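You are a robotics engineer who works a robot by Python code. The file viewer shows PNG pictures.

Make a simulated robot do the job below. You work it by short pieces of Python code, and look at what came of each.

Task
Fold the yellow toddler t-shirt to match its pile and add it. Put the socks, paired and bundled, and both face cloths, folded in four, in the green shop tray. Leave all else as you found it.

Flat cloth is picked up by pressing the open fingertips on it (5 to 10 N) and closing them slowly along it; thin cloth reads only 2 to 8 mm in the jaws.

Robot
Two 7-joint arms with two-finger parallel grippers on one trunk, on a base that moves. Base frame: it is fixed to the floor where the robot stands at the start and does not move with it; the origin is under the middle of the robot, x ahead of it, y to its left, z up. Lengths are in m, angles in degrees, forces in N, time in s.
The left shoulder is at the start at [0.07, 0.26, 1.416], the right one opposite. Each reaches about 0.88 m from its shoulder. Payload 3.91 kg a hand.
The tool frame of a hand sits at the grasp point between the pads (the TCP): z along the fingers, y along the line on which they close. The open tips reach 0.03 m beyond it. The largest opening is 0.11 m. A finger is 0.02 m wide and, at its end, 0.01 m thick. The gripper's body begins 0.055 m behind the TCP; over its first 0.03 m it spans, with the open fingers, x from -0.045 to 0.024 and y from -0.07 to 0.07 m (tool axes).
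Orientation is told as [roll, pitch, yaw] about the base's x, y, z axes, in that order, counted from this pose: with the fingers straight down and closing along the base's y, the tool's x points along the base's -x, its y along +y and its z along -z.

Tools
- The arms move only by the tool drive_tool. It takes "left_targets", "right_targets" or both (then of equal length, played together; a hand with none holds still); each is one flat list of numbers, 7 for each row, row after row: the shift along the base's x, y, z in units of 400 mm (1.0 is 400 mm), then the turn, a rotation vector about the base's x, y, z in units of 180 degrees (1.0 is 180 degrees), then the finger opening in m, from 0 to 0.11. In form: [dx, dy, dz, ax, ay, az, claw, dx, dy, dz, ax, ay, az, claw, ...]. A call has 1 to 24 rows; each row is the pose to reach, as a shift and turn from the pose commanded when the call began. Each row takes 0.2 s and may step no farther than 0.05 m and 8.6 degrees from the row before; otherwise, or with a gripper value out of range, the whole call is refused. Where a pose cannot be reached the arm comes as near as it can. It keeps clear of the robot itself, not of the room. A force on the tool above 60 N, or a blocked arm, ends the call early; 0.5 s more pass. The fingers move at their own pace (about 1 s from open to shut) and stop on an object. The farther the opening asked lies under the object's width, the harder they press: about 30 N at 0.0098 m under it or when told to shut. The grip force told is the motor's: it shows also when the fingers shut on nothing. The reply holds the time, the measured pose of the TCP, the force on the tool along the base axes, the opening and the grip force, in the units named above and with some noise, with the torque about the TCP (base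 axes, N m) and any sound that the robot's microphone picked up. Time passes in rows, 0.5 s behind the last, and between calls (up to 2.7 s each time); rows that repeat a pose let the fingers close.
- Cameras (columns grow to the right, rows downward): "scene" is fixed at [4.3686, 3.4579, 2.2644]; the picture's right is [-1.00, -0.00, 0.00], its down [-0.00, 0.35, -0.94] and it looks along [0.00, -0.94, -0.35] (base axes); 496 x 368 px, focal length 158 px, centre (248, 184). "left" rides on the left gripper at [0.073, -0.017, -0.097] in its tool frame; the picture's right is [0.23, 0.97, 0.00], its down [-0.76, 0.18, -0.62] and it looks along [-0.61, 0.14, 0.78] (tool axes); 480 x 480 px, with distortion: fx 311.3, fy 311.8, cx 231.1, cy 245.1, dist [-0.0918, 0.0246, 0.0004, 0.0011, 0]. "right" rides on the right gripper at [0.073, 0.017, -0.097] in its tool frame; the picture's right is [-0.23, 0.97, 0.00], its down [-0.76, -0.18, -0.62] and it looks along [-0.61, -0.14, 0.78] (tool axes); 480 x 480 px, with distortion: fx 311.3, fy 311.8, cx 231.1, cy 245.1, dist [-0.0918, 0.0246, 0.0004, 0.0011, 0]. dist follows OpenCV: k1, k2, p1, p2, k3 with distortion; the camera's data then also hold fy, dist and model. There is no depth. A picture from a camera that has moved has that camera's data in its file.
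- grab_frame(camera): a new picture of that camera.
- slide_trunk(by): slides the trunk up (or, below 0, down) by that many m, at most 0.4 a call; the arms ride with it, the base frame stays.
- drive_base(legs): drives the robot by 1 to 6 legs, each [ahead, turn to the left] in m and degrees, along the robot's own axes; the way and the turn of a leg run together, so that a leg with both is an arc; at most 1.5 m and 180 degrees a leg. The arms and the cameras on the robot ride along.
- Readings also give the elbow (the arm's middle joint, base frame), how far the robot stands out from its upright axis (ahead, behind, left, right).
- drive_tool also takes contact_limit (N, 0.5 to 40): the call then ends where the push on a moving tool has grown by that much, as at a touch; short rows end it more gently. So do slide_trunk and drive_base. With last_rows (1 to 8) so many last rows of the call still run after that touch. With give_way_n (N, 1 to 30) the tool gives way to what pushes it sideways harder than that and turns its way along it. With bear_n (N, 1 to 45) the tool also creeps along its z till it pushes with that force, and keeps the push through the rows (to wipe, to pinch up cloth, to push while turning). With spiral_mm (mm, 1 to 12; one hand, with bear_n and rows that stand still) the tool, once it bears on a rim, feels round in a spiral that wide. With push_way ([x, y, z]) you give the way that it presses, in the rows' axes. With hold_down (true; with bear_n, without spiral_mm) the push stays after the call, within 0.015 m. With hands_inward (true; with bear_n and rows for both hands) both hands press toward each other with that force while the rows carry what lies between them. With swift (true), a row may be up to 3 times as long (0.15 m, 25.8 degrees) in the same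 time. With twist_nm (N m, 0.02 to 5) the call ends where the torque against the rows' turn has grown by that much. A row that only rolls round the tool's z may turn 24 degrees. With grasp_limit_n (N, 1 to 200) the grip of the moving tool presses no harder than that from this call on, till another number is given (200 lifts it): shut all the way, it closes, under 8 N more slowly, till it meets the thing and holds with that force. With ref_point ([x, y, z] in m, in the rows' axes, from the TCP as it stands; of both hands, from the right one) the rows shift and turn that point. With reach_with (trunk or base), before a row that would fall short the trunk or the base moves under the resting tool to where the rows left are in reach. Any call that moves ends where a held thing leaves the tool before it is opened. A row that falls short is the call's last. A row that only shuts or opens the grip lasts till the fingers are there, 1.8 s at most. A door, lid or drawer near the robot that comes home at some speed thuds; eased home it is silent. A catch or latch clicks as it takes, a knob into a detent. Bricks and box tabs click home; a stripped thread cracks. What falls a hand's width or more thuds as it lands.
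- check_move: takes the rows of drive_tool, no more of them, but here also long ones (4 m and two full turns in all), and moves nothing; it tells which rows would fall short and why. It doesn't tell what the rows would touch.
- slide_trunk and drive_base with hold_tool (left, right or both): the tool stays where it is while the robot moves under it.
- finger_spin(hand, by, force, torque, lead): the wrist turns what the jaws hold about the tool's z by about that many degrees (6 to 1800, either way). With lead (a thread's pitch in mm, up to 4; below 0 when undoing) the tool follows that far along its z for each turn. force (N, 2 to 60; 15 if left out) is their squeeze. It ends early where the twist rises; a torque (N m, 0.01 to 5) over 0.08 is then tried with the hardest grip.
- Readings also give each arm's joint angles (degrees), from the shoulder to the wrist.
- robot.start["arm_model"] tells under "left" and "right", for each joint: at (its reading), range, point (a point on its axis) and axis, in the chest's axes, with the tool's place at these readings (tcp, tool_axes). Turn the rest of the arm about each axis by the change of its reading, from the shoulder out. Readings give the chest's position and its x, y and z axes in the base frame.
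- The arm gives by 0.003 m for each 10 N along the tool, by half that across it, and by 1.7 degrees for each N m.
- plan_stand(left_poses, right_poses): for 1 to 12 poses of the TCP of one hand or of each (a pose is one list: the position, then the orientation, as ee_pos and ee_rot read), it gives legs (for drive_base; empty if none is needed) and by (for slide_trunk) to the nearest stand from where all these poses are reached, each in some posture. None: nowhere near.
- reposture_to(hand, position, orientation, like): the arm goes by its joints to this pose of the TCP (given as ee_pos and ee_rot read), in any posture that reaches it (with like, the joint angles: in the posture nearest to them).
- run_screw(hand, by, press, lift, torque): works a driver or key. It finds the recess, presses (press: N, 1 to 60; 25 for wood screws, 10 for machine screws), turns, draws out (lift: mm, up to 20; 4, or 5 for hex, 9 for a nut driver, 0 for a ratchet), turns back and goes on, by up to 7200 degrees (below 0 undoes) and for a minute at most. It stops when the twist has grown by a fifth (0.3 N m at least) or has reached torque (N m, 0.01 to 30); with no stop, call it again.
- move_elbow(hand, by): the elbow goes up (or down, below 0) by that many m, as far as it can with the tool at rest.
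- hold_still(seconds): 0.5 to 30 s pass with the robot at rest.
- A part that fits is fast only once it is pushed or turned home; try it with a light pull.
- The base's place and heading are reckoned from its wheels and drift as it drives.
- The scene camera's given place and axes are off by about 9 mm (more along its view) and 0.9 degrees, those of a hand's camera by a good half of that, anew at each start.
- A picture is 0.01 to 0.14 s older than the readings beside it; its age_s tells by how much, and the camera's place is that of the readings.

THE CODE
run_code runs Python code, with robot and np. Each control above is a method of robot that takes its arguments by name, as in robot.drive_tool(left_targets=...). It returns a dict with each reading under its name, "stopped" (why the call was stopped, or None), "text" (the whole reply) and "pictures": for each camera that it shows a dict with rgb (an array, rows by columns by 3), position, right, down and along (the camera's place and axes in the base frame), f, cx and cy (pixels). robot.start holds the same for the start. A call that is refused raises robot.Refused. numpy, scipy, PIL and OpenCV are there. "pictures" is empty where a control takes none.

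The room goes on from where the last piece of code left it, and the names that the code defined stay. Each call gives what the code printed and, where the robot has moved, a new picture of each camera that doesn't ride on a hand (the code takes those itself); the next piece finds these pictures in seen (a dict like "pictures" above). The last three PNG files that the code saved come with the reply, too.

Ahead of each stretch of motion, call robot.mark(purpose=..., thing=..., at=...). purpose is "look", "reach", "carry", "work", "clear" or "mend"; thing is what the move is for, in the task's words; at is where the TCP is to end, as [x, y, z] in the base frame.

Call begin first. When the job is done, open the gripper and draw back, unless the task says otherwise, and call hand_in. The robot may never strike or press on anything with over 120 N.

Request:
begin()

```text
The code runs in /workdir/runs/start0.
t: 0.0
left_ee_pos: [0.3387, 0.4042, 0.9698]
left_ee_rot: [-0.1, 0.1, 0.0]
left_ft_force: [0.0, 0.0, 0.0]
left_torque: [0.0, 0.0, 0.0]
left_finger_gap: 0.11
left_grip_force: 0.0
left_joint angles: [51.7, 65.8, -81.7, 118.7, -72.6, -25.8, 137.8]
left_elbow: [0.217, 0.593, 1.306]
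right_ee_pos: [0.3869, -0.0, 0.9561]
right_ee_rot: [-0.1, 0.0, 0.0]
right_ft_force: [0.0, 0.0, 0.0]
right_torque: [0.0, 0.0, 0.0]
right_finger_gap: 0.11
right_grip_force: 0.1
right_joint angles: [10.5, -7.2, -40.5, 100.5, 3.5, -113.2, 37.7]
right_elbow: [0.161, -0.193, 1.053]
trunk travel left (down, up): [-0.926, 0.014]
robot x, y, heading: [0.0012, 0.0042, -0.2]
stands out: [0.44, 0.28, 0.66, 0.32]
chest position: [0.0002, 0.0003, 1.4154]
chest axes: [[1.0, 0.0, -0.0001], [0.0, 1.0, -0.0002], [0.0001, 0.0002, 1.0]]
at 0 s; pictures: scene
```

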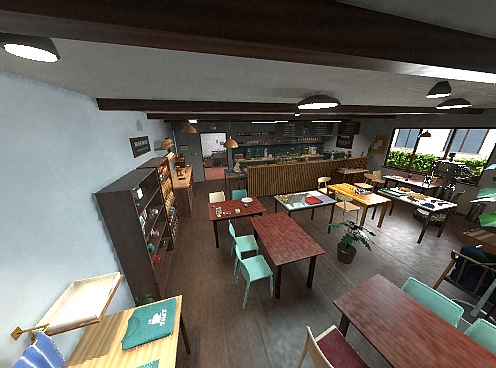

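```python
from PIL import Image
print({k:(v if k not in ('pictures','text') else None) for k,v in robot.start.items()})
def sv(p,name,scale=1,crop=None):
    im=Image.fromarray(p['rgb'] if isinstance(p,dict) else p)
    if crop: im=im.crop(crop)
    if scale!=1: im=im.resize((int(im.width*scale),int(im.height*scale)),Image.LANCZOS)
    im.save(name)
s=robot.grab_frame(camera='scene')
print(s.keys())
p=s['pictures']['scene']; print({k:v for k,v in p.items() if k!='rgb'})
sv(p,'scene.png',6,(346,130,496,260))
l=robot.grab_frame(camera='left')['pictures']['left']; r=robot.grab_frame(camera='right')['pictures']['right']
sv(l,'l.png',2); sv(r,'r.png',2)
print({k:v for k,v in l.items() if k!='rgb'})
print({k:v for k,v in r.items() if k!='rgb'})
```

```text
{'stopped': None, 'text': None, 't': 0.0, 'left_ee_pos': [0.3387, 0.4042, 0.9698], 'left_ee_rot': [-0.1, 0.1, 0.0], 'left_ft_force': [0.0, 0.0, 0.0], 'left_torque': [0.0, 0.0, 0.0], 'left_finger_gap': 0.11, 'left_grip_force': 0.0, 'left_joint angles': [51.7, 65.8, -81.7, 118.7, -72.6, -25.8, 137.8], 'left_elbow': [0.217, 0.593, 1.306], 'right_ee_pos': [0.3869, -0.0, 0.9561], 'right_ee_rot': [-0.1, 0.0, 0.0], 'right_ft_force': [0.0, 0.0, 0.0], 'right_torque': [0.0, 0.0, 0.0], 'right_finger_gap': 0.11, 'right_grip_force': 0.1, 'right_joint angles': [10.5, -7.2, -40.5, 100.5, 3.5, -113.2, 37.7], 'right_elbow': [0.161, -0.193, 1.053], 'trunk travel left (down, up)': [-0.926, 0.014], 'robot x, y, heading': [0.0012, 0.0042, -0.2], 'stands out': [0.44, 0.28, 0.66, 0.32], 'chest position': [0.0002, 0.0003, 1.4154], 'chest axes': [[1.0, 0.0, -0.0001], [0.0, 1.0, -0.0002], [0.0001, 0.0002, 1.0]], 'pictures': None, 'arm_model': {'left': {'at': [51.75, 65.76, -81.7, 118.73, -72.63, -25.83, 137.81], 'range': [[-66.0, 170.0], [-23.0, 147.0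], [-147.0, 147.0], [2.0, 144.0], [-84.0, 84.0], [-115.0, 115.0], [-172.0, 172.0]], 'point': [[0.0698, 0.1875, 0.0001], [0.0698, 0.2598, 0.0001], [0.1064, 0.3633, -0.0287], [0.2166, 0.5923, -0.1097], [0.3636, 0.4267, -0.1856], [0.3386, 0.4039, -0.2553], [0.3385, 0.4039, -0.3103]], 'axis': [[0.0, -1.0, -0.0002], [0.619, -0.0002, 0.7854], [-0.3224, -0.9119, 0.2539], [-0.5092, -0.059, -0.8586], [-0.6663, -0.6044, 0.4367], [-0.6719, 0.7406, -0.0001], [0.0007, 0.0008, 1.0]], 'slides': [False, False, False, False, False, False, False], 'tcp': [0.3384, 0.4038, -0.4453], 'tool_axes': [[-1.0, -0.0005, 0.0007], [-0.0005, 1.0, -0.0008], [-0.0007, -0.0008, -1.0]]}, 'right': {'at': [10.5, -7.16, -40.53, 100.51, 3.54, -113.16, 37.75], 'range': [[-66.0, 170.0], [-23.0, 147.0], [-147.0, 147.0], [2.0, 144.0], [-84.0, 84.0], [-115.0, 115.0], [-172.0, 172.0]], 'point': [[0.0698, -0.1881, 0.0], [0.0698, -0.2605, 0.0], [0.0904, -0.2463, -0.1107], [0.161, -0.1932, -0.3623], [0.3302, -0.044, -0.2997], [0.3865, -0.0003, -0.2692], [0.3865, -0.0003, -0.3242]], 'axis': [[0.0, -1.0, -0.0002], [-0.9832, 0.0, -0.1824], [0.1809, 0.1249, -0.9755], [0.6562, -0.7542, 0.0252], [0.3116, 0.2404, -0.9193], [0.6125, -0.7905, 0.0009], [0.0007, -0.0006, -1.0]], 'slides': [False, False, False, False, False, False, False], 'tcp': [0.3866, -0.0004, -0.4592], 'tool_axes': [[-1.0, -0.0003, -0.0007], [-0.0003, 1.0, -0.0006], [0.0007, -0.0006, -1.0]]}}}
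dict_keys(['stopped', 'text', 'taken', 'pictures'])
{'position': array([4.3686, 3.4579, 2.2644]), 'right': array([-1.    , -0.0028,  0.    ]), 'down': array([-0.001 ,  0.3467, -0.938 ]), 'along': array([ 0.0026, -0.938 , -0.3467]), 'f': 157.7, 'cx': 248.0, 'cy': 184.0, 'age_s': 0.081}
{'position': array([0.2655, 0.3865, 1.0671]), 'right': array([-2.260e-01,  9.741e-01,  2.000e-04]), 'down': array([0.7625, 0.1767, 0.6223]), 'along': array([ 0.6062,  0.1408, -0.7827]), 'f': 311.3, 'cx': 231.1, 'cy': 245.1, 'fy': 311.8, 'dist': array([-0.0918,  0.0246,  0.0004,  0.0011,  0.    ]), 'model': 'radial', 'age_s': 0.072}
{'position': array([0.3141, 0.0178, 1.0538]), 'right': array([2.285e-01, 9.735e-01, 4.000e-04]), 'down': array([ 0.7612, -0.1789,  0.6234]), 'along': array([ 0.607 , -0.1421, -0.7819]), 'f': 311.3, 'cx': 231.1, 'cy': 245.1, 'fy': 311.8, 'dist': array([-0.0918,  0.0246,  0.0004,  0.0011,  0.    ]), 'model': 'radial', 'age_s': 0.075}
at 0 s; pictures: scene.png, l.png, r.png
```

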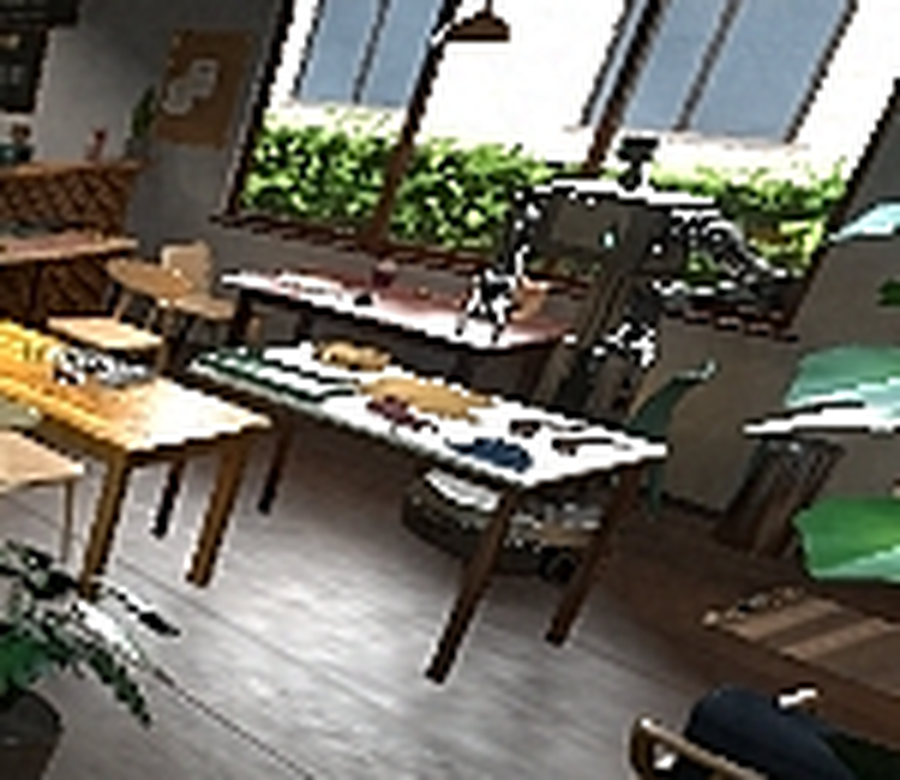

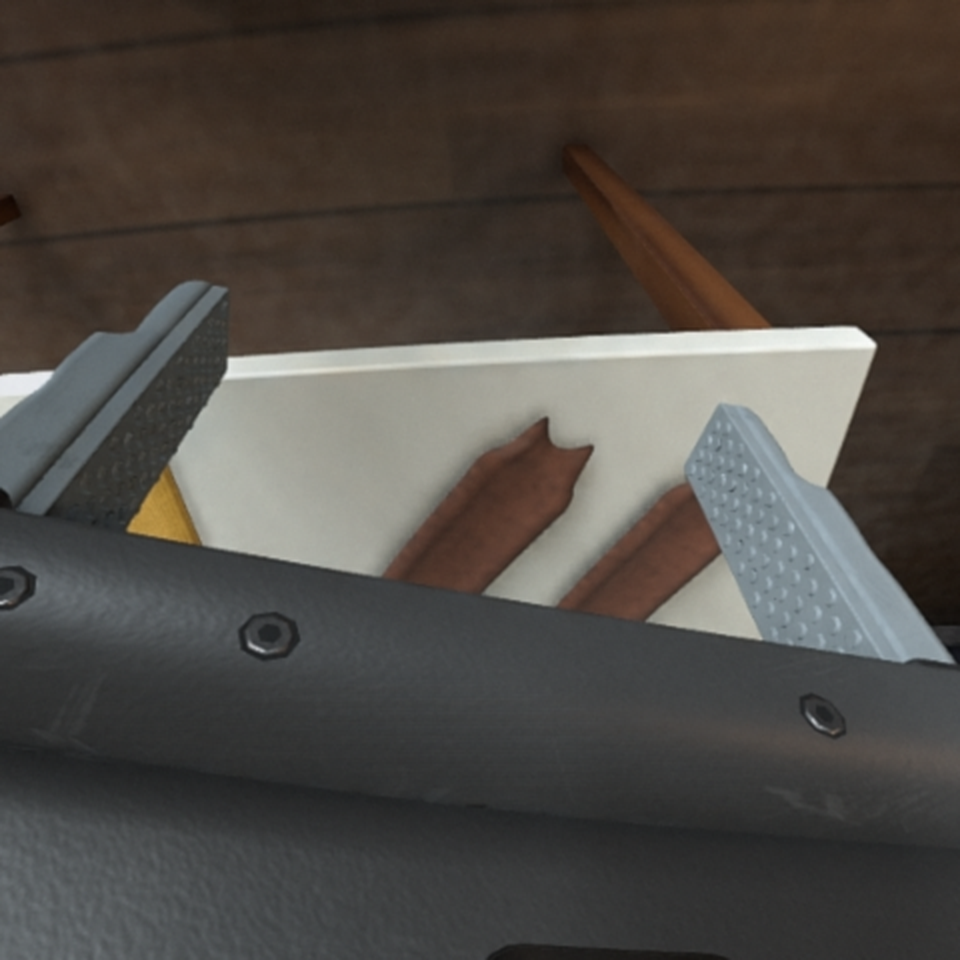

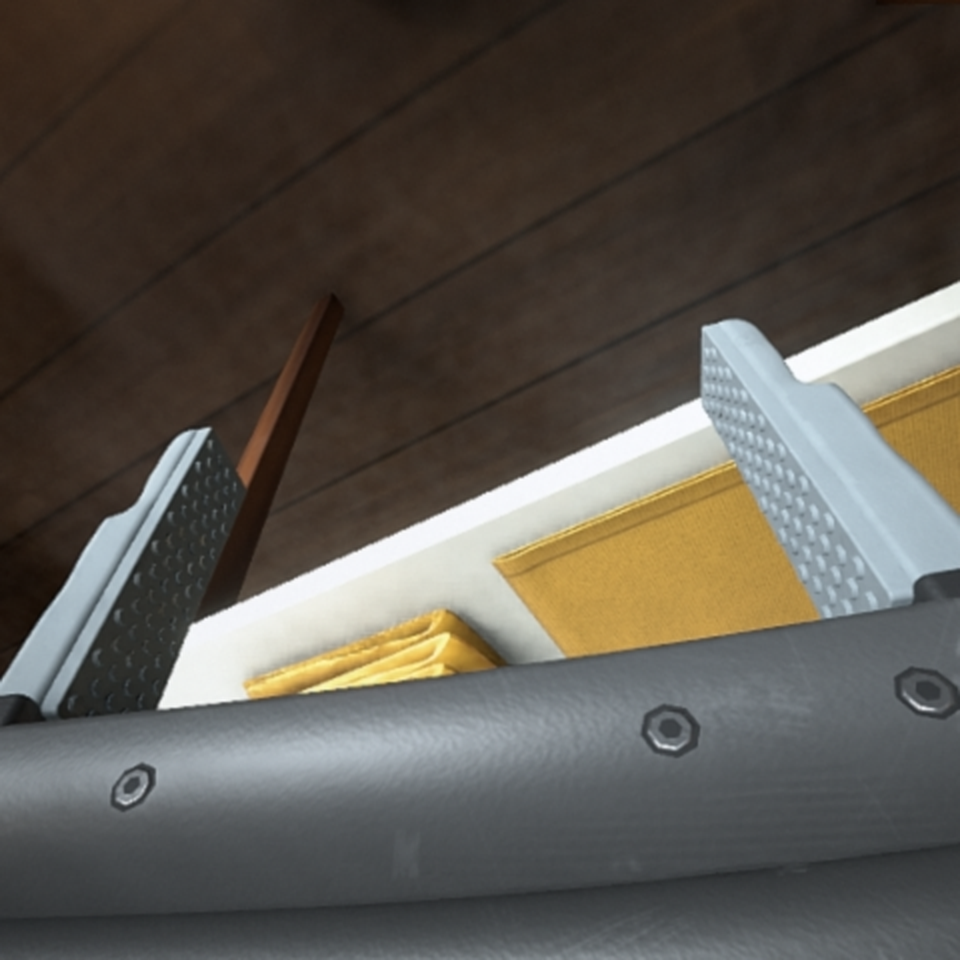

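```python
import cv2, pickle
from scipy.spatial.transform import Rotation as Ro, Slerp
from PIL import ImageDraw
R0=np.diag([-1.,1,-1])
def Rof(rpy): return Ro.from_euler('xyz',rpy,degrees=True).as_matrix()@R0
def rpyof(R): return Ro.from_matrix(R@R0.T).as_euler('xyz',degrees=True)
def proj(p,P):
    P=np.asarray(P,float); d=P-p['position']
    z=d@p['along']; x=(d@p['right'])/z; y=(d@p['down'])/z
    bad=(z<=0.01)
    if 'dist' in p:
        k1,k2,p1,p2,k3=p['dist']; r2=x*x+y*y; bad=bad|(r2>1.8)
        q=1+k1*r2+k2*r2*r2+k3*r2**3
        x,y=x*q+2*p1*x*y+p2*(r2+2*x*x), y*q+p1*(r2+2*y*y)+2*p2*x*y
    u=p['f']*x+p['cx']; v=p.get('fy',p['f'])*y+p['cy']
    return np.stack([np.where(bad,-1e4,u),np.where(bad,-1e4,v)],-1)
def ray(p,u,v):
    if 'dist' in p:
        K=np.array([[p['f'],0,p['cx']],[0,p['fy'],p['cy']],[0,0,1]])
        x,y=cv2.undistortPoints(np.array([[[u,v]]],float),K,np.array(p['dist']))[0,0]
    else: x,y=(u-p['cx'])/p['f'],(v-p['cy'])/p['f']
    d=p['along']+x*p['right']+y*p['down']; return d/np.linalg.norm(d)
def onz(p,u,v,z):
    d=ray(p,u,v); return p['position']+d*(z-p['position'][2])/d[2]
def tri(obs):
    A=np.zeros((3,3));b=np.zeros(3)
    for p,u,v in obs:
        d=ray(p,u,v);M=np.eye(3)-np.outer(d,d);A+=M;b+=M@p['position']
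    X=np.linalg.solve(A,b); return X,[np.round(proj(p,X)-[u,v],1) for p,u,v in obs]
def ortho(p,z,xr,yr,res=0.001,grid=0.05,name=None,marks=()):
    xs=np.arange(xr[1],xr[0],-res); ys=np.arange(yr[1],yr[0],-res)
    X,Y=np.meshgrid(xs,ys,indexing='ij')
    uv=proj(p,np.stack([X,Y,np.full_like(X,z)],-1)).astype(np.float32)
    im=cv2.remap(p['rgb'],uv[...,0],uv[...,1],cv2.INTER_CUBIC)
    if name is None: return im
    return annot(im,xr,yr,res,grid,name,marks)
def annot(im,xr,yr,res,grid,name,marks=()):
    I=Image.fromarray(im).convert('RGB'); D=ImageDraw.Draw(I,'RGBA')
    if grid:
        for x in np.arange(np.ceil(xr[0]/grid)*grid,xr[1],grid):
            v=(xr[1]-x)/res; D.line([(0,v),(I.width,v)],fill=(0,255,255,70)); D.text((2,v-11),'%.2f'%x,fill=(255,0,0,255))
        for y in np.arange(np.ceil(yr[0]/grid)*grid,yr[1],grid):
            u=(yr[1]-y)/res; D.line([(u,0),(u,I.height)],fill=(0,255,255,70)); D.text((u+2,2),'%.2f'%y,fill=(255,0,0,255))
    for m in marks:
        u=(yr[1]-m[1])/res; v=(xr[1]-m[0])/res; D.ellipse([u-3,v-3,u+3,v+3],outline=(255,0,255,255))
    I.save(name); return im
L0,R0p,S0=l,r,p
ortho(S0,0.75,(0.2,1.4),(-1.1,0.9),0.002,0.1,'scene_o.png')
ortho(L0,0.75,(0.3,0.8),(-0.1,0.8),0.001,0.05,'l.png')
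ortho(R0p,0.75,(0.3,0.8),(-0.7,0.3),0.001,0.05,'r.png')
print(robot.check_move(left_targets=[0.1,-0.35,0.75,0,0,0,0.11],right_targets=[0,-0.6,0.8,0,0,0,0.11])['text'])
```

```text
left hand would fall short: row 1 (row 1: joint 3, 7 at its end (1 is at the shoulder); short by 0.135 m and 1.0 degrees; the last pose is in reach with the trunk moved by -0.2 m; with reach_with the robot looks for a place from which the rows are in reach)
right hand would fall short: row 1 (row 1: joint 6 at its end (1 is at the shoulder); short by 0.387 m and 0.0 degrees; another posture of the arm reaches the last pose; with reach_with the robot looks for a place from which the rows are in reach)
at 0 s; pictures: scene, scene_o.png, l.png, r.png
```

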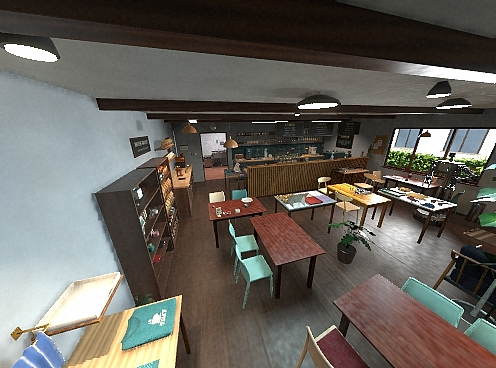

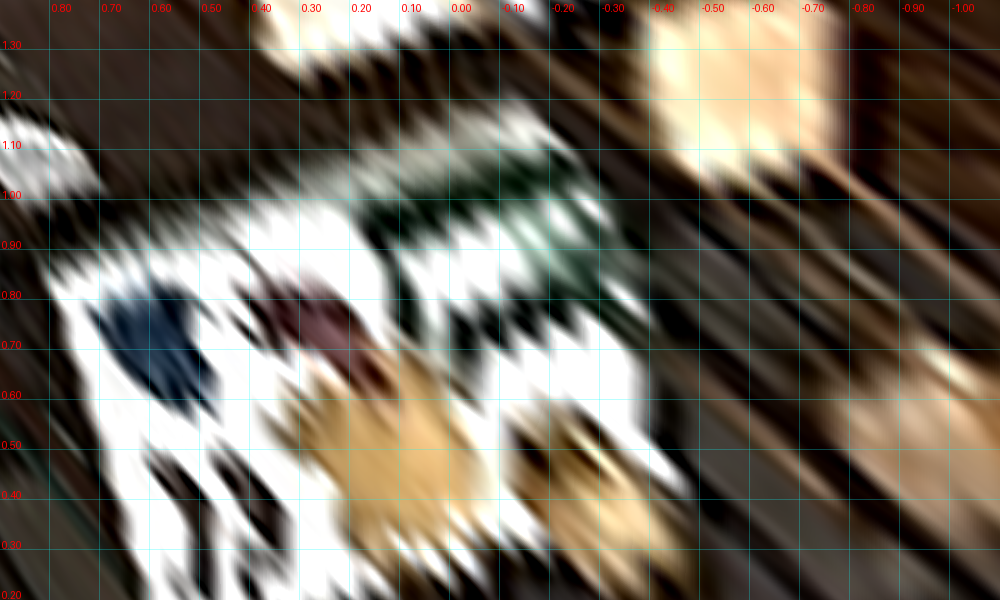

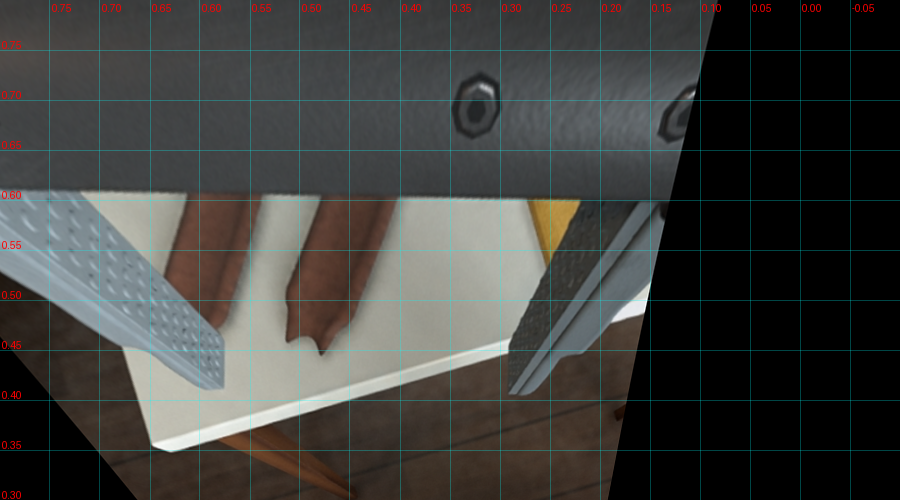

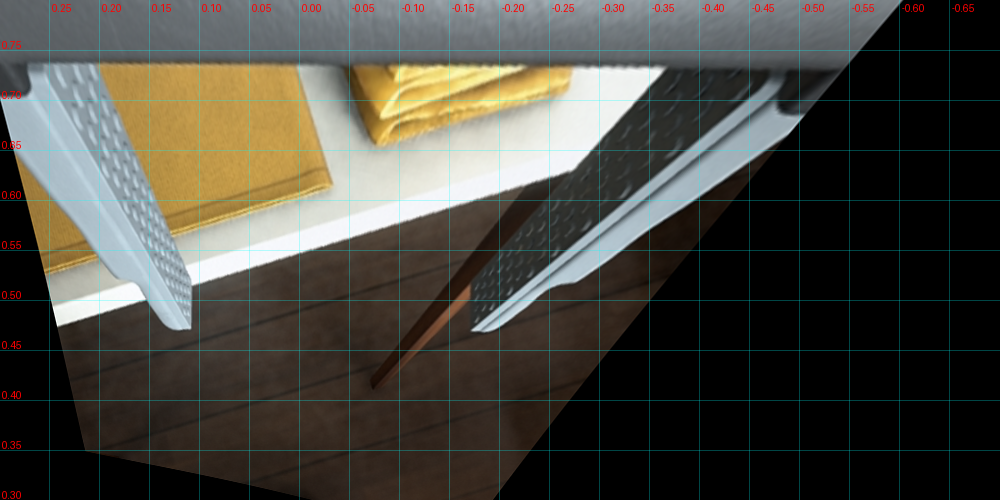

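```python
from scipy.optimize import least_squares
AM=robot.start['arm_model']
def fk(hand,q,full=False):
    m=AM[hand]; R=np.eye(3); t=np.zeros(3); pts=[]
    for i in range(7):
        a=np.array(m['axis'][i]); a=a/np.linalg.norm(a); c=np.array(m['point'][i])
        pts.append(R@c+t)
        Ri=Ro.from_rotvec(a*np.radians(q[i]-m['at'][i])).as_matrix()
        t=t+R@(c-Ri@c); R=R@Ri
    P=R@np.array(m['tcp'])+t; Rt=R@np.array(m['tool_axes']).T
    return (P,Rt,np.array(pts)) if full else (P,Rt)
for h in ('left','right'):
    P,Rt=fk(h,robot.start[h+'_joint angles']); print(P,np.round(Rt,3).tolist())
# table edge from both pictures
for z in (0.72,0.75,0.78,0.81):
    a=[onz(L0,u/2,v/2,z)[:2] for u,v in [(228,379),(550,361),(876,345)]]
    b=[onz(R0p,u/2,v/2,z)[:2] for u,v in [(190,655),(450,538),(700,424),(955,315)]]
    n=np.array([np.cos(np.radians(16)),np.sin(np.radians(16))])
    print(z,np.round(np.array(a)@n,3),np.round(np.array(b)@n,3))
def cm(lp=None,rp=None):
    pass
for dz in (0.15,0.2,0.25,0.3):
  for pit in (0,-15):
    print(dz,pit,robot.check_move(left_targets=[0.2,-0.25,dz/0.4,0,pit/180,0,0.11],right_targets=[0.1,-0.55,dz/0.4,0,pit/180,0,0.11])['text'])
```

```text
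[ 0.33802039  0.40412088 -0.44552577] [[-1.0, -0.002, -0.002], [-0.002, 1.0, -0.001], [0.002, -0.001, -1.0]]
[ 3.86551704e-01 -2.54631401e-04 -4.59069310e-01] [[-1.0, -0.001, 0.0], [-0.001, 1.0, -0.001], [-0.0, -0.001, -1.0]]
0.72 [0.54  0.539 0.535] [0.585 0.574 0.566 0.566]
0.75 [0.525 0.524 0.52 ] [0.56  0.55  0.543 0.542]
0.78 [0.509 0.508 0.505] [0.535 0.526 0.52  0.519]
0.81 [0.494 0.493 0.49 ] [0.51  0.502 0.496 0.496]
0.15 0 right hand would fall short: row 1 (row 1: joint 6 at its end (1 is at the shoulder); short by 0.251 m and 0.0 degrees; the last pose is in reach with the trunk moved by -0.3 m; with reach_with the robot looks for a place from which the rows are in reach)
0.15 -15 left hand would fall short: row 1 (row 1: joint 7 at its end (1 is at the shoulder); short by 0.007 m and 1.0 degrees; another posture of the arm reaches the last pose; with reach_with the robot looks for a place from which the rows are in reach)
right hand would fall short: row 1 (row 1: joint 6 at its end (1 is at the shoulder); short by 0.242 m and 13.0 degrees; another posture of the arm reaches the last pose; with reach_with the robot looks for a place from which the rows are in reach)
0.2 0 right hand would fall short: row 1 (row 1: joint 6 at its end (1 is at the shoulder); short by 0.285 m and 0.0 degrees; the last pose is in reach with the trunk moved by -0.25 m; with reach_with the robot looks for a place from which the rows are in reach)
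0.2 -15 left hand would fall short: row 1 (row 1: joint 3, 7 at its end (1 is at the shoulder); short by 0.026 m and 2.0 degrees; another posture of the arm reaches the last pose; with reach_with the robot looks for a place from which the rows are in reach)
right hand would fall short: row 1 (row 1: joint 6 at its end (1 is at the shoulder); short by 0.279 m and 13.0 degrees; another posture of the arm reaches the last pose; with reach_with the robot looks for a place from which the rows are in reach)
0.25 0 right hand would fall short: row 1 (row 1: joint 6 at its end (1 is at the shoulder); short by 0.321 m and 0.0 degrees; the last pose is in reach with the trunk moved by -0.2 m; with reach_with the robot looks for a place from which the rows are in reach)
0.25 -15 left hand would fall short: row 1 (row 1: joint 3, 7 at its end (1 is at the shoulder); short by 0.05 m and 3.0 degrees; the last pose is in reach with the trunk moved by -0.2 m; with reach_with the robot looks for a place from which the rows are in reach)
right hand would fall short: row 1 (row 1: joint 6 at its end (1 is at the shoulder); short by 0.318 m and 14.0 degrees; another posture of the arm reaches the last pose; with reach_with the robot looks for a place from which the rows are in reach)
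0.3 0 right hand would fall short: row 1 (row 1: joint 6 at its end (1 is at the shoulder); short by 0.36 m and 0.0 degrees; the last pose is in reach with the trunk moved by -0.15 m; with reach_with the robot looks for a place from which the rows are in reach)
0.3 -15 left hand would fall short: row 1 (row 1: joint 3, 7 at its end (1 is at the shoulder); short by 0.071 m and 4.0 degrees; the last pose is in reach with the trunk moved by -0.15 m; with reach_with the robot looks for a place from which the rows are in reach)
right hand would fall short: row 1 (row 1: joint 6 at its end (1 is at the shoulder); short by 0.357 m and 14.0 degrees; another posture of the arm reaches the last pose; with reach_with the robot looks for a place from which the rows are in reach)
at 0 s; pictures: scene
```

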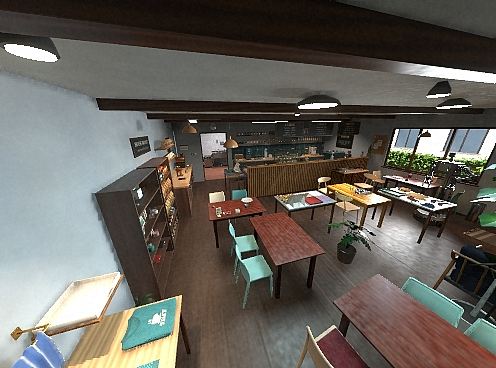

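```python
LIM=np.array(AM['left']['range'])
def ik(hand,P,R,q0,wreg=0.02,qpref=None):
    mid=LIM.mean(1); half=(LIM[:,1]-LIM[:,0])/2
    def f(q):
        p,r=fk(hand,q)
        e=np.r_[(p-P)*100,Ro.from_matrix(r@R.T).as_rotvec()*30]
        reg=wreg*((q-mid)/half)**3*3 if qpref is None else wreg*(q-qpref)/60
        return np.r_[e,reg]
    s=least_squares(f,np.clip(q0,LIM[:,0]+.1,LIM[:,1]-.1),bounds=(LIM[:,0],LIM[:,1]),max_nfev=60,x_scale=30)
    p,r=fk(hand,s.x)
    return s.x,np.linalg.norm(p-P),np.degrees(np.linalg.norm(Ro.from_matrix(r@R.T).as_rotvec())),np.min(np.minimum(s.x-LIM[:,0],LIM[:,1]-s.x))
rng=np.random.default_rng(0)
def ikall(hand,P,rpy,n=10):
    out=[]
    for i in range(n):
        q0=rng.uniform(LIM[:,0]*.8,LIM[:,1]*.8)
        q,e,a,m=ik(hand,np.array(P),Rof(rpy),q0,0.05)
        if e<0.002 and a<1 and not any(np.abs(q-o[0]).max()<15 for o in out): out.append((q,m))
    return sorted(out,key=lambda o:-o[1])
import time; t0=time.time()
for hand,P,rpy in [('right',[0.45,-0.2,-0.2],[0,0,0]),('right',[0.5,-0.2,-0.2],[0,-15,0]),('right',[0.5,-0.15,-0.55],[0,0,0]),('right',[0.5,-0.15,-0.45],[0,0,90]),('right',[0.5,-0.15,-0.45],[0,0,-90]),('left',[0.45,0.2,-0.2],[0,0,0]),('left',[0.5,0.2,-0.2],[0,-15,0]),('left',[0.5,0.15,-0.55],[0,0,0])]:
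    print(hand,P,rpy)
    for q,m in ikall(hand,P,rpy): print('   ',np.round(q),round(m),np.round(fk(hand,q,True)[2][3],2))
print(time.time()-t0)
```

```text
right [0.45, -0.2, -0.2] [0, 0, 0]
right [0.5, -0.2, -0.2] [0, -15, 0]
right [0.5, -0.15, -0.55] [0, 0, 0]
    [ 17.  -5.  -5.  76. -37. -95.  43.] 18 [ 0.21 -0.23 -0.35]
    [ 56.  16. -88.  68. -70. -27. 136.] 14 [ 0.38 -0.34 -0.2 ]
right [0.5, -0.15, -0.45] [0, 0, 90]
    [  81.   17. -115.   89.  -62.   -8.   72.] 22 [ 0.43 -0.34 -0.07]
    [  19.   -0.  -23.   94.   19. -113.  -86.] 2 [ 0.22 -0.25 -0.35]
right [0.5, -0.15, -0.45] [0, 0, -90]
    [  81.   17. -116.   89.  -61.   -8. -108.] 23 [ 0.43 -0.34 -0.07]
    [  20.    1.  -26.   94.   25. -113.   91.] 2 [ 0.23 -0.25 -0.35]
left [0.45, 0.2, -0.2] [0, 0, 0]
left [0.5, 0.2, -0.2] [0, -15, 0]
left [0.5, 0.15, -0.55] [0, 0, 0]
    [ 15.  -4. -16.  79.   9. -95.   8.] 19 [ 0.2   0.23 -0.36]
    [ 59.  16. -94.  69. -67. -22. 139.] 17 [ 0.39  0.34 -0.19]
3.9104535579681396
at 0 s; pictures: none, as the robot has not moved
```

```python
qo=np.array([70,30,-100,90,-62,-10,140.])
for hand,s in (('left',1),):
  for pit in (0,-10,-20):
    for x in (0.35,0.45,0.55):
      for y in (0.1,0.25,0.4):
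        row=[]
        for z in (-0.2,-0.25,-0.3,-0.35):
            q,e,a,m=ik(hand,np.array([x,s*y,z]),Rof([0,pit,0]),qo,0.05)
            row.append('%s'%(round(m) if e<0.002 and a<1 else '--'))
        print(hand,pit,x,y,row,np.round(q))
```

```text
left 0 0.35 0.1 ['--', '--', '--', '--'] [ 72.  23. -90. 115. -84. -13. 172.]
left 0 0.35 0.25 ['--', '--', '--', '--'] [ 75.  46. -92. 131. -84. -15. 172.]
left 0 0.35 0.4 ['5', '7', '10', '14'] [  94.   66. -118.  130.  -70.  -14.  151.]
left 0 0.45 0.1 ['--', '--', '--', '--'] [ 80.  17. -94. 101. -84.  -9. 172.]
left 0 0.45 0.25 ['--', '0', '1', '4'] [  95.   35. -117.  116.  -66.   -7.  168.]
left 0 0.45 0.4 ['10', '12', '14', '16'] [  95.   56. -116.  110.  -68.   -5.  142.]
left 0 0.55 0.1 ['2', '3', '5', '8'] [  92.   10. -112.   83.  -69.    4.  164.]
left 0 0.55 0.25 ['15', '16', '17', '17'] [  93.   29. -115.   91.  -67.    3.  152.]
left 0 0.55 0.4 ['13', '14', '15', '17'] [  93.   45. -115.   85.  -67.    4.  131.]
left -10 0.35 0.1 ['--', '--', '--', '--'] [ 67.  27. -86. 121. -84. -27. 172.]
left -10 0.35 0.25 ['--', '--', '--', '--'] [ 106.   34. -147.  139.  -39.  -33.  172.]
left -10 0.35 0.4 ['--', '0', '4', '9'] [  88.   71. -112.  135.  -68.  -26.  150.]
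left -10 0.45 0.1 ['--', '--', '--', '--'] [ 77.  19. -91. 106. -84. -21. 172.]
left -10 0.45 0.25 ['--', '--', '--', '0'] [  90.   38. -111.  122.  -71.  -21.  172.]
left -10 0.45 0.4 ['11', '13', '15', '18'] [  89.   62. -109.  117.  -66.  -17.  142.]
left -10 0.55 0.1 ['0', '0', '0', '3'] [  90.   12. -110.   92.  -69.  -10.  169.]
left -10 0.55 0.25 ['10', '11', '13', '17'] [  91.   33. -110.   99.  -66.  -12.  155.]
left -10 0.55 0.4 ['14', '15', '17', '19'] [  89.   51. -107.   94.  -65.   -9.  132.]
left -20 0.35 0.1 ['--', '--', '--', '--'] [ 59.  30. -84. 127. -84. -45. 172.]
left -20 0.35 0.25 ['--', '--', '--', '--'] [ 101.   36. -147.  143.  -39.  -51.  172.]
left -20 0.35 0.4 ['--', '--', '0', '5'] [  76.   76. -102.  139.  -63.  -38.  145.]
left -20 0.45 0.1 ['--', '--', '--', '--'] [ 72.  22. -89. 112. -84. -35. 172.]
left -20 0.45 0.25 ['--', '--', '--', '--'] [ 74.  42. -91. 127. -84. -36. 172.]
left -20 0.45 0.4 ['11', '14', '17', '21'] [ 80.  67. -99. 122. -63. -29. 139.]
left -20 0.55 0.1 ['--', '--', '--', '0'] [  84.   15. -102.   98.  -75.  -27.  172.]
left -20 0.55 0.25 ['5', '7', '10', '15'] [  87.   37. -107.  107.  -65.  -26.  157.]
left -20 0.55 0.4 ['15', '17', '20', '23'] [ 81.  57. -97. 101. -61. -21. 130.]
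at 0 s; pictures: none, as the robot has not moved
```

```python
ST=dict(robot.start)
def upd(r):
    for k,v in r.items():
        if k not in('pictures','text'): ST[k]=v
    return r
def pose(h): return np.array(ST[h+'_ee_pos'],float),Rof(ST[h+'_ee_rot'])
def row(h,P,R,g,base=None):
    P0,Rb=base if base is not None else pose(h)
    return list((np.array(P)-P0)/0.4)+list(Ro.from_matrix(R@Rb.T).as_rotvec()/np.pi)+[float(g)]
ch=np.array([0,0,1.4154])
for h,P,rpy in [('left',[0.48,0.43,1.21],[0,-6,-5]),('right',[0.54,-0.14,1.21],[0,-12,25])]:
    q,e,a,m=ik(h,np.array(P)-ch,Rof(rpy),qo,0.05); print(h,np.round(q),e,a,m)
    print(robot.check_move(**{h+'_targets':row(h,P,Rof(rpy),0.11)})['text'])
    qa=np.array(ST[h+'_joint angles'])
    for s in np.linspace(0,1,8):
        p_,r_,pts=fk(h,qa+(q-qa)*s,True); print('   ',np.round(p_+ch,2),np.round(rpyof(r_)),np.round(pts[3]+ch,2))
qR=q
```

```text
left [ 122.   59. -125.  111.  -73.    8.  135.] 6.286818660744956e-06 0.0012172068968112348 10.686634305201522
every row is in reach
    [0.34 0.4  0.97] [-0.  0.  0.] [0.22 0.59 1.31]
    [0.37 0.4  0.99] [-1. -1. -2.] [0.24 0.59 1.33]
    [0.39 0.4  1.02] [-2. -1. -3.] [0.25 0.59 1.35]
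    [0.42 0.4  1.05] [-2. -2. -5.] [0.27 0.58 1.38]
    [0.44 0.4  1.09] [-1. -3. -6.] [0.28 0.58 1.41]
    [0.46 0.41 1.13] [-1. -4. -6.] [0.28 0.58 1.45]
    [0.47 0.42 1.17] [-0. -5. -6.] [0.27 0.57 1.48]
    [0.48 0.43 1.21] [-0. -6. -5.] [0.26 0.57 1.52]
right [ 112.   22. -113.  107.  -64.    5.  150.] 4.609027762094768e-06 0.0012585652027059103 20.336597307212045
right hand would fall short: row 1 (row 1: joint 6 at its end (1 is at the shoulder); short by 0.307 m and 26.0 degrees; another posture of the arm reaches the last pose; with reach_with the robot looks for a place from which the rows are in reach)
    [ 0.39 -0.    0.96] [-0. -0.  0.] [ 0.16 -0.19  1.05]
    [0.49 0.05 1.04] [  5. -29.   3.] [ 0.25 -0.22  1.08]
    [0.53 0.1  1.12] [ 13. -50.   9.] [ 0.32 -0.24  1.13]
    [0.54 0.14 1.17] [ 17. -60.  21.] [ 0.38 -0.27  1.2 ]
    [0.53 0.14 1.18] [ 13. -58.  37.] [ 0.42 -0.29  1.28]
    [0.53 0.08 1.17] [  9. -45.  46.] [ 0.44 -0.32  1.37]
    [ 0.54 -0.02  1.17] [  6. -28.  41.] [ 0.44 -0.35  1.46]
    [ 0.54 -0.14  1.21] [  0. -12.  25.] [ 0.41 -0.37  1.54]
at 0 s; pictures: scene
```

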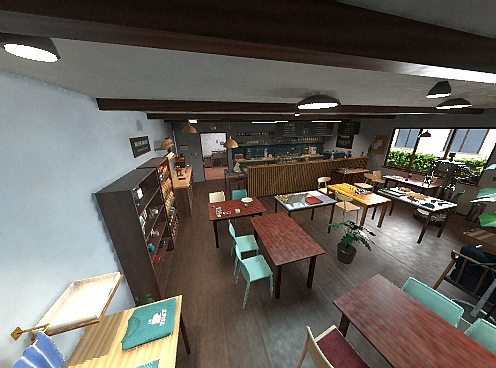

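```python
def brief(r):
    s='t=%s stop=%s'%(r.get('t'),r.get('stopped'))
    for h in('left','right'):
        s+='\n %s p=%s r=%s F=%s gap=%s gf=%s q=%s'%(h,r[h+'_ee_pos'],r[h+'_ee_rot'],r[h+'_ft_force'],r[h+'_finger_gap'],r[h+'_grip_force'],np.round(r[h+'_joint angles']).astype(int).tolist())
    ex=[l for l in r['text'].split('\n') if not l.startswith(('left_','right_','t:','trunk travel','stands out','chest','robot x'))]
    print(s,'\n',' | '.join(ex))
GAP={'left':0.11,'right':0.11}
def mkpath(h,wps,step=0.04,astep=7.0,n=None,ease=True):
    # wps: list of (P,R,g); returns function of s in 0..1 and the number of rows needed
    P0,Rb=pose(h); Ps=[P0];Rs=[Rb];gs=[GAP[h]]
    for P,R,g in wps:
        Ps.append(np.array(P,float) if P is not None else Ps[-1]); Rs.append(R if R is not None else Rs[-1]); gs.append(g if g is not None else gs[-1])
    c=[0]
    for i in range(1,len(Ps)):
        d=np.linalg.norm(Ps[i]-Ps[i-1])/step; a=np.degrees(Ro.from_matrix(Rs[i]@Rs[i-1].T).magnitude())/astep
        c.append(c[-1]+max(d,a,1e-3))
    c=np.array(c); sl=Slerp(c,Ro.from_matrix(np.array(Rs))); Ps=np.array(Ps)
    def f(s):
        u=min(max(s,0),1)*c[-1]
        return np.array([np.interp(u,c,Ps[:,k]) for k in range(3)]),sl(u).as_matrix(),float(np.interp(u,c,gs))
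    return f,c[-1]
def plan(left=None,right=None,step=0.04,astep=7.0,n=None,hold=0):
    fs={h:mkpath(h,w,step,astep) for h,w in(('left',left),('right',right)) if w}
    need=max(v[1] for v in fs.values())
    N=n or max(1,int(np.ceil(need))+(1 if need>2 else 0))
    w=np.ones(N)
    if N>=3: w[0]=w[-1]=0.55
    s=np.cumsum(w)/w.sum()
    return {h:[f(x) for x in s]+[f(1)]*hold for h,(f,_) in fs.items()}
def rowsof(h,poses,base=None):
    b=base or pose(h); return [float(x) for P,R,g in poses for x in row(h,P,R,min(max(g,0),0.11),b)]
def chk(pl):
    N=len(next(iter(pl.values()))); idx=np.unique(np.round(np.linspace(0,N-1,min(N,24))).astype(int))
    return robot.check_move(**{h+'_targets':rowsof(h,[v[i] for i in idx]) for h,v in pl.items()})['text']
def run(pl,quiet=False,**kw):
    N=len(next(iter(pl.values()))); base={h:pose(h) for h in pl}
    nch=int(np.ceil(N/24)); cuts=np.round(np.linspace(0,N,nch+1)).astype(int)
    for a,b in zip(cuts[:-1],cuts[1:]):
        r=upd(robot.drive_tool(**{h+'_targets':rowsof(h,v[a:b],base[h]) for h,v in pl.items()},**kw))
        for h,v in pl.items(): base[h]=(v[b-1][0],v[b-1][1]); GAP[h]=v[b-1][2]
        if r['stopped']: break
    if not quiet or r['stopped']: brief(r)
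    return r
def go(left=None,right=None,step=0.04,astep=7.0,n=None,hold=0,quiet=False,check=True,**kw):
    pl=plan(left,right,step,astep,n,hold)
    if check:
        t=chk(pl)
        if 'every row is in reach' not in t: raise RuntimeError(t)
    return run(pl,quiet,**kw)
def cam(c): return robot.grab_frame(camera=c)['pictures'][c]
robot.mark(purpose='look',thing='the laundry on the table',at=[0.48,0.43,1.21])
r=go(left=[([0.48,0.43,1.21],Rof([0,-6,-5]),0.11)])
robot.mark(purpose='look',thing='the laundry on the table',at=[0.54,-0.14,1.21])
r=upd(robot.reposture_to(hand='right',position=[0.54,-0.14,1.21],orientation=[0,-12,25],like=[float(x) for x in qR])); brief(r)
L1=cam('left');R1=cam('right')
sv(np.rot90(L1['rgb'],2),'l.png',2); sv(np.rot90(R1['rgb'],2),'r.png',2)
```

```text
t=2.1 stop=None
 left p=[0.48, 0.43, 1.2107] r=[-0.3, -5.9, -4.7] F=[0.3, 0.1, -0.1] gap=0.11 gf=0.1 q=[120, 59, -122, 111, -75, 8, 135]
 right p=[0.3869, 0.0002, 0.9559] r=[-0.1, 0.0, 0.0] F=[-0.4, -0.3, 0.2] gap=0.11 gf=0.1 q=[10, -7, -40, 100, 4, -113, 38] 
 left joints allow a turn about the tool's z of: [310.0, -30.0]
t=6.1 stop=None
 left p=[0.4802, 0.4298, 1.2103] r=[-0.2, -6.0, -4.7] F=[0.6, -0.3, 0.2] gap=0.11 gf=0.1 q=[120, 59, -122, 111, -75, 8, 135]
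 right p=[0.5398, -0.1402, 1.21] r=[0.0, -11.9, 24.9] F=[-0.1, 0.3, -0.1] gap=0.11 gf=0.1 q=[111, 22, -111, 107, -66, 4, 150]
at 6 s; pictures: scene, l.png, r.png
```

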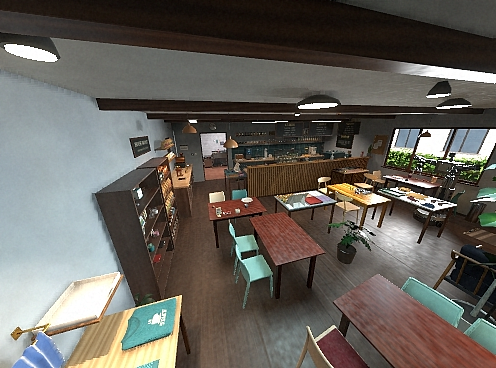

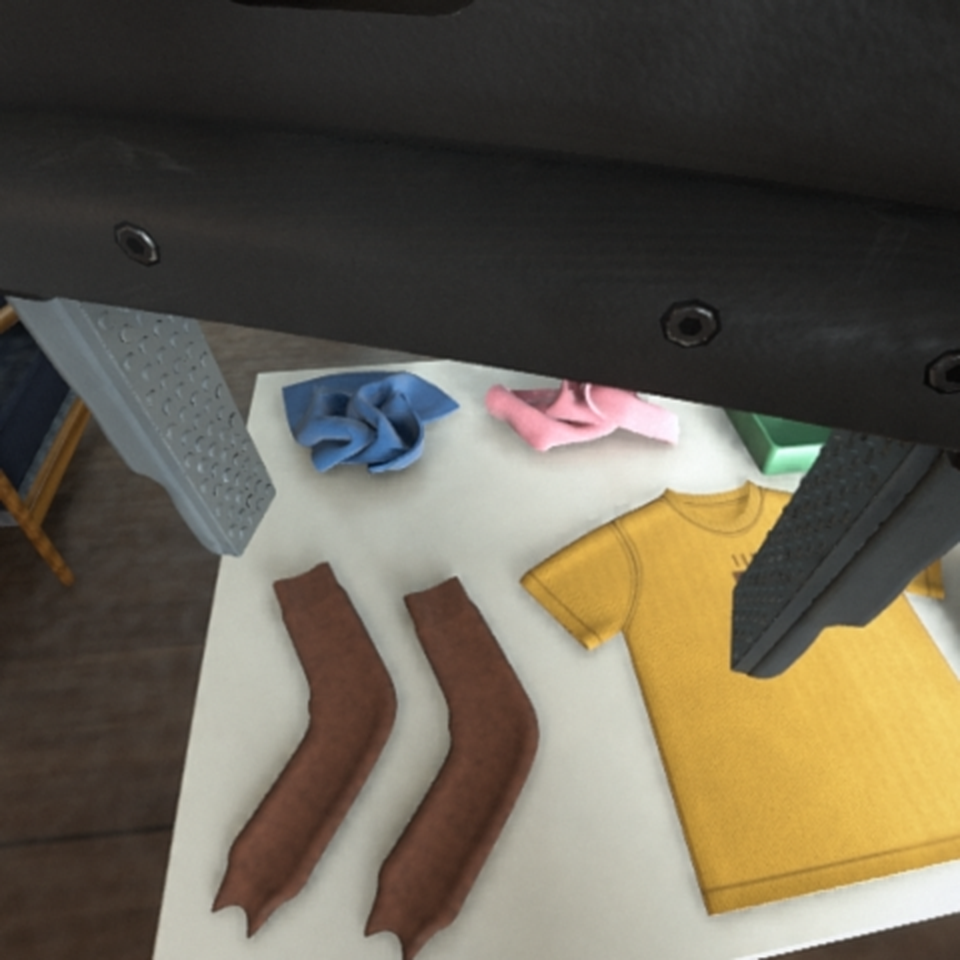

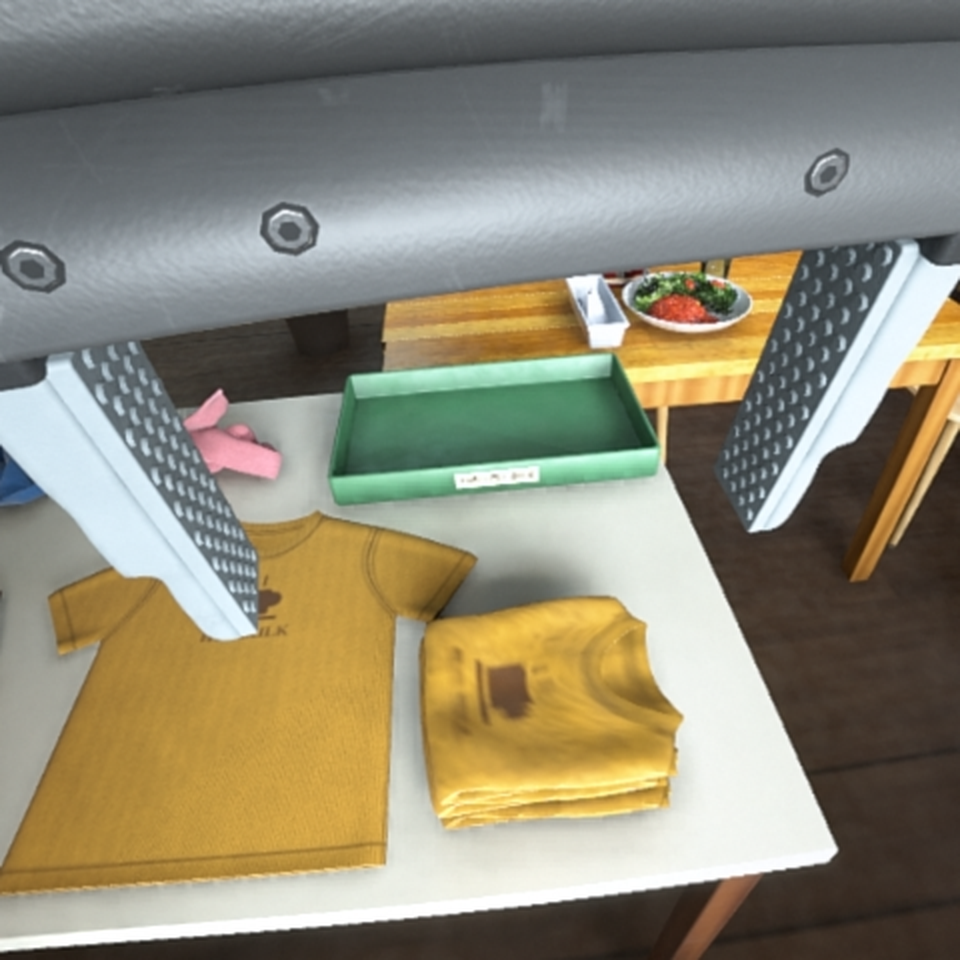

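```python
def f2(u,v): return (479.5-u/2+0.25-0.25,479.5-v/2)   # from the turned, doubled picture
pairs={'sleeveL_top':((521,580),(49,599)),'sleeveL_bot':((590,650),(59,656)),'armpitL':((623,630),(102,640)),'collarR':((750,482),(318,511)),'sleeveR_bot':((944,599),(432,621)),'trayFLbot':((768,474),(336,504)),'pinkR':((678,445),(276,479))}
for k,(a,b) in pairs.items(): print(k,*[np.round(x,4) for x in tri([(L1,*f2(*a)),(R1,*f2(*b))])])
print('hemR',tri([(R0p,494/2,559/2),(R1,*f2(386,865))]))
print('sock',tri([(L0,547/2,417/2),(L1,*f2(406,962))]),tri([(L0,594/2,446/2),(L1,*f2(365,936))]))
```

```text
sleeveL_top [0.7472 0.4323 0.7835] [[ 0.  -0.7]
 [-0.1  0.6]]
sleeveL_bot [0.6825 0.3612 0.7858] [[-0.   0.6]
 [ 0.2 -0.5]]
armpitL [0.7099 0.3308 0.7831] [[-0.   0.8]
 [ 0.2 -0.7]]
collarR [0.9256 0.183  0.7856] [[-0.   0.6]
 [ 0.1 -0.6]]
sleeveR_bot [ 7.913e-01 -1.000e-04  7.879e-01] [[ 0.   2. ]
 [ 0.2 -2.1]]
trayFLbot [0.9356 0.1622 0.7917] [[-0.   0.4]
 [ 0.  -0.4]]
pinkR [0.974  0.2647 0.7852] [[-0.   0.2]
 [ 0.  -0.3]]
hemR (array([ 0.57858787, -0.02552453,  0.78440108]), [array([-0.9, -0.4]), array([0.6, 0.7])])
sock (array([0.42919973, 0.4720626 , 0.77841267]), [array([ 0.2, -0. ]), array([-0.2,  0. ])]) (array([0.4393185 , 0.50279209, 0.78151882]), [array([ 0.5, -0. ]), array([-0.4,  0.1])])
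at 6 s; pictures: none, as the robot has not moved
```

```python
ZT=0.78
c_nl=onz(L0,876/2,345/2,ZT); c_nr=onz(R1,*f2(837,849),ZT); c_fl=onz(L1,*f2(258,374),ZT); c_f2=onz(R1,*f2(340,393),ZT)
print(c_nl,c_nr,c_fl,c_f2)
d=c_nl-c_nr; TH=np.degrees(np.arctan2(-d[0],d[1])); print(TH,np.linalg.norm(d))
TH=16.0
RT=Ro.from_euler('z',TH,degrees=True).as_matrix()
def W(x,y=None,z=None):
    p=np.array(x,float) if y is None else np.array([x,y,z],float)
    return p@RT.T
def Tb(P): return np.asarray(P,float)@RT
def RW(yaw=0,pitch=0,roll=0): return RT@Rof([roll,pitch,yaw])
print([np.round(Tb(c),3) for c in (c_nl,c_nr,c_fl,c_f2)])
def tcam(p):
    q=dict(p)
    for k in('position','right','down','along'): q[k]=Tb(p[k])
    return q
def top(p,xr,yr,name,z=None,res=0.001,grid=0.05,marks=()):
    return ortho(tcam(p),ZT+0.003 if z is None else z,xr,yr,res,grid,name,marks)
top(L1,(0.45,1.2),(-0.3,0.6),'l.png');top(R1,(0.45,1.2),(-0.6,0.3),'r.png')
```

```text
[0.34679719 0.62395975 0.78      ] [ 0.64935586 -0.35588204  0.78      ] [1.0251409  0.82733831 0.78      ] [1.18613457 0.26643846 0.78      ]
17.159808564757416 1.025490945678158
[array([0.505, 0.504, 0.78 ]), array([ 0.526, -0.521,  0.78 ]), array([1.213, 0.513, 0.78 ]), array([ 1.214, -0.071,  0.78 ])]
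at 6 s; pictures: l.png, r.png
```

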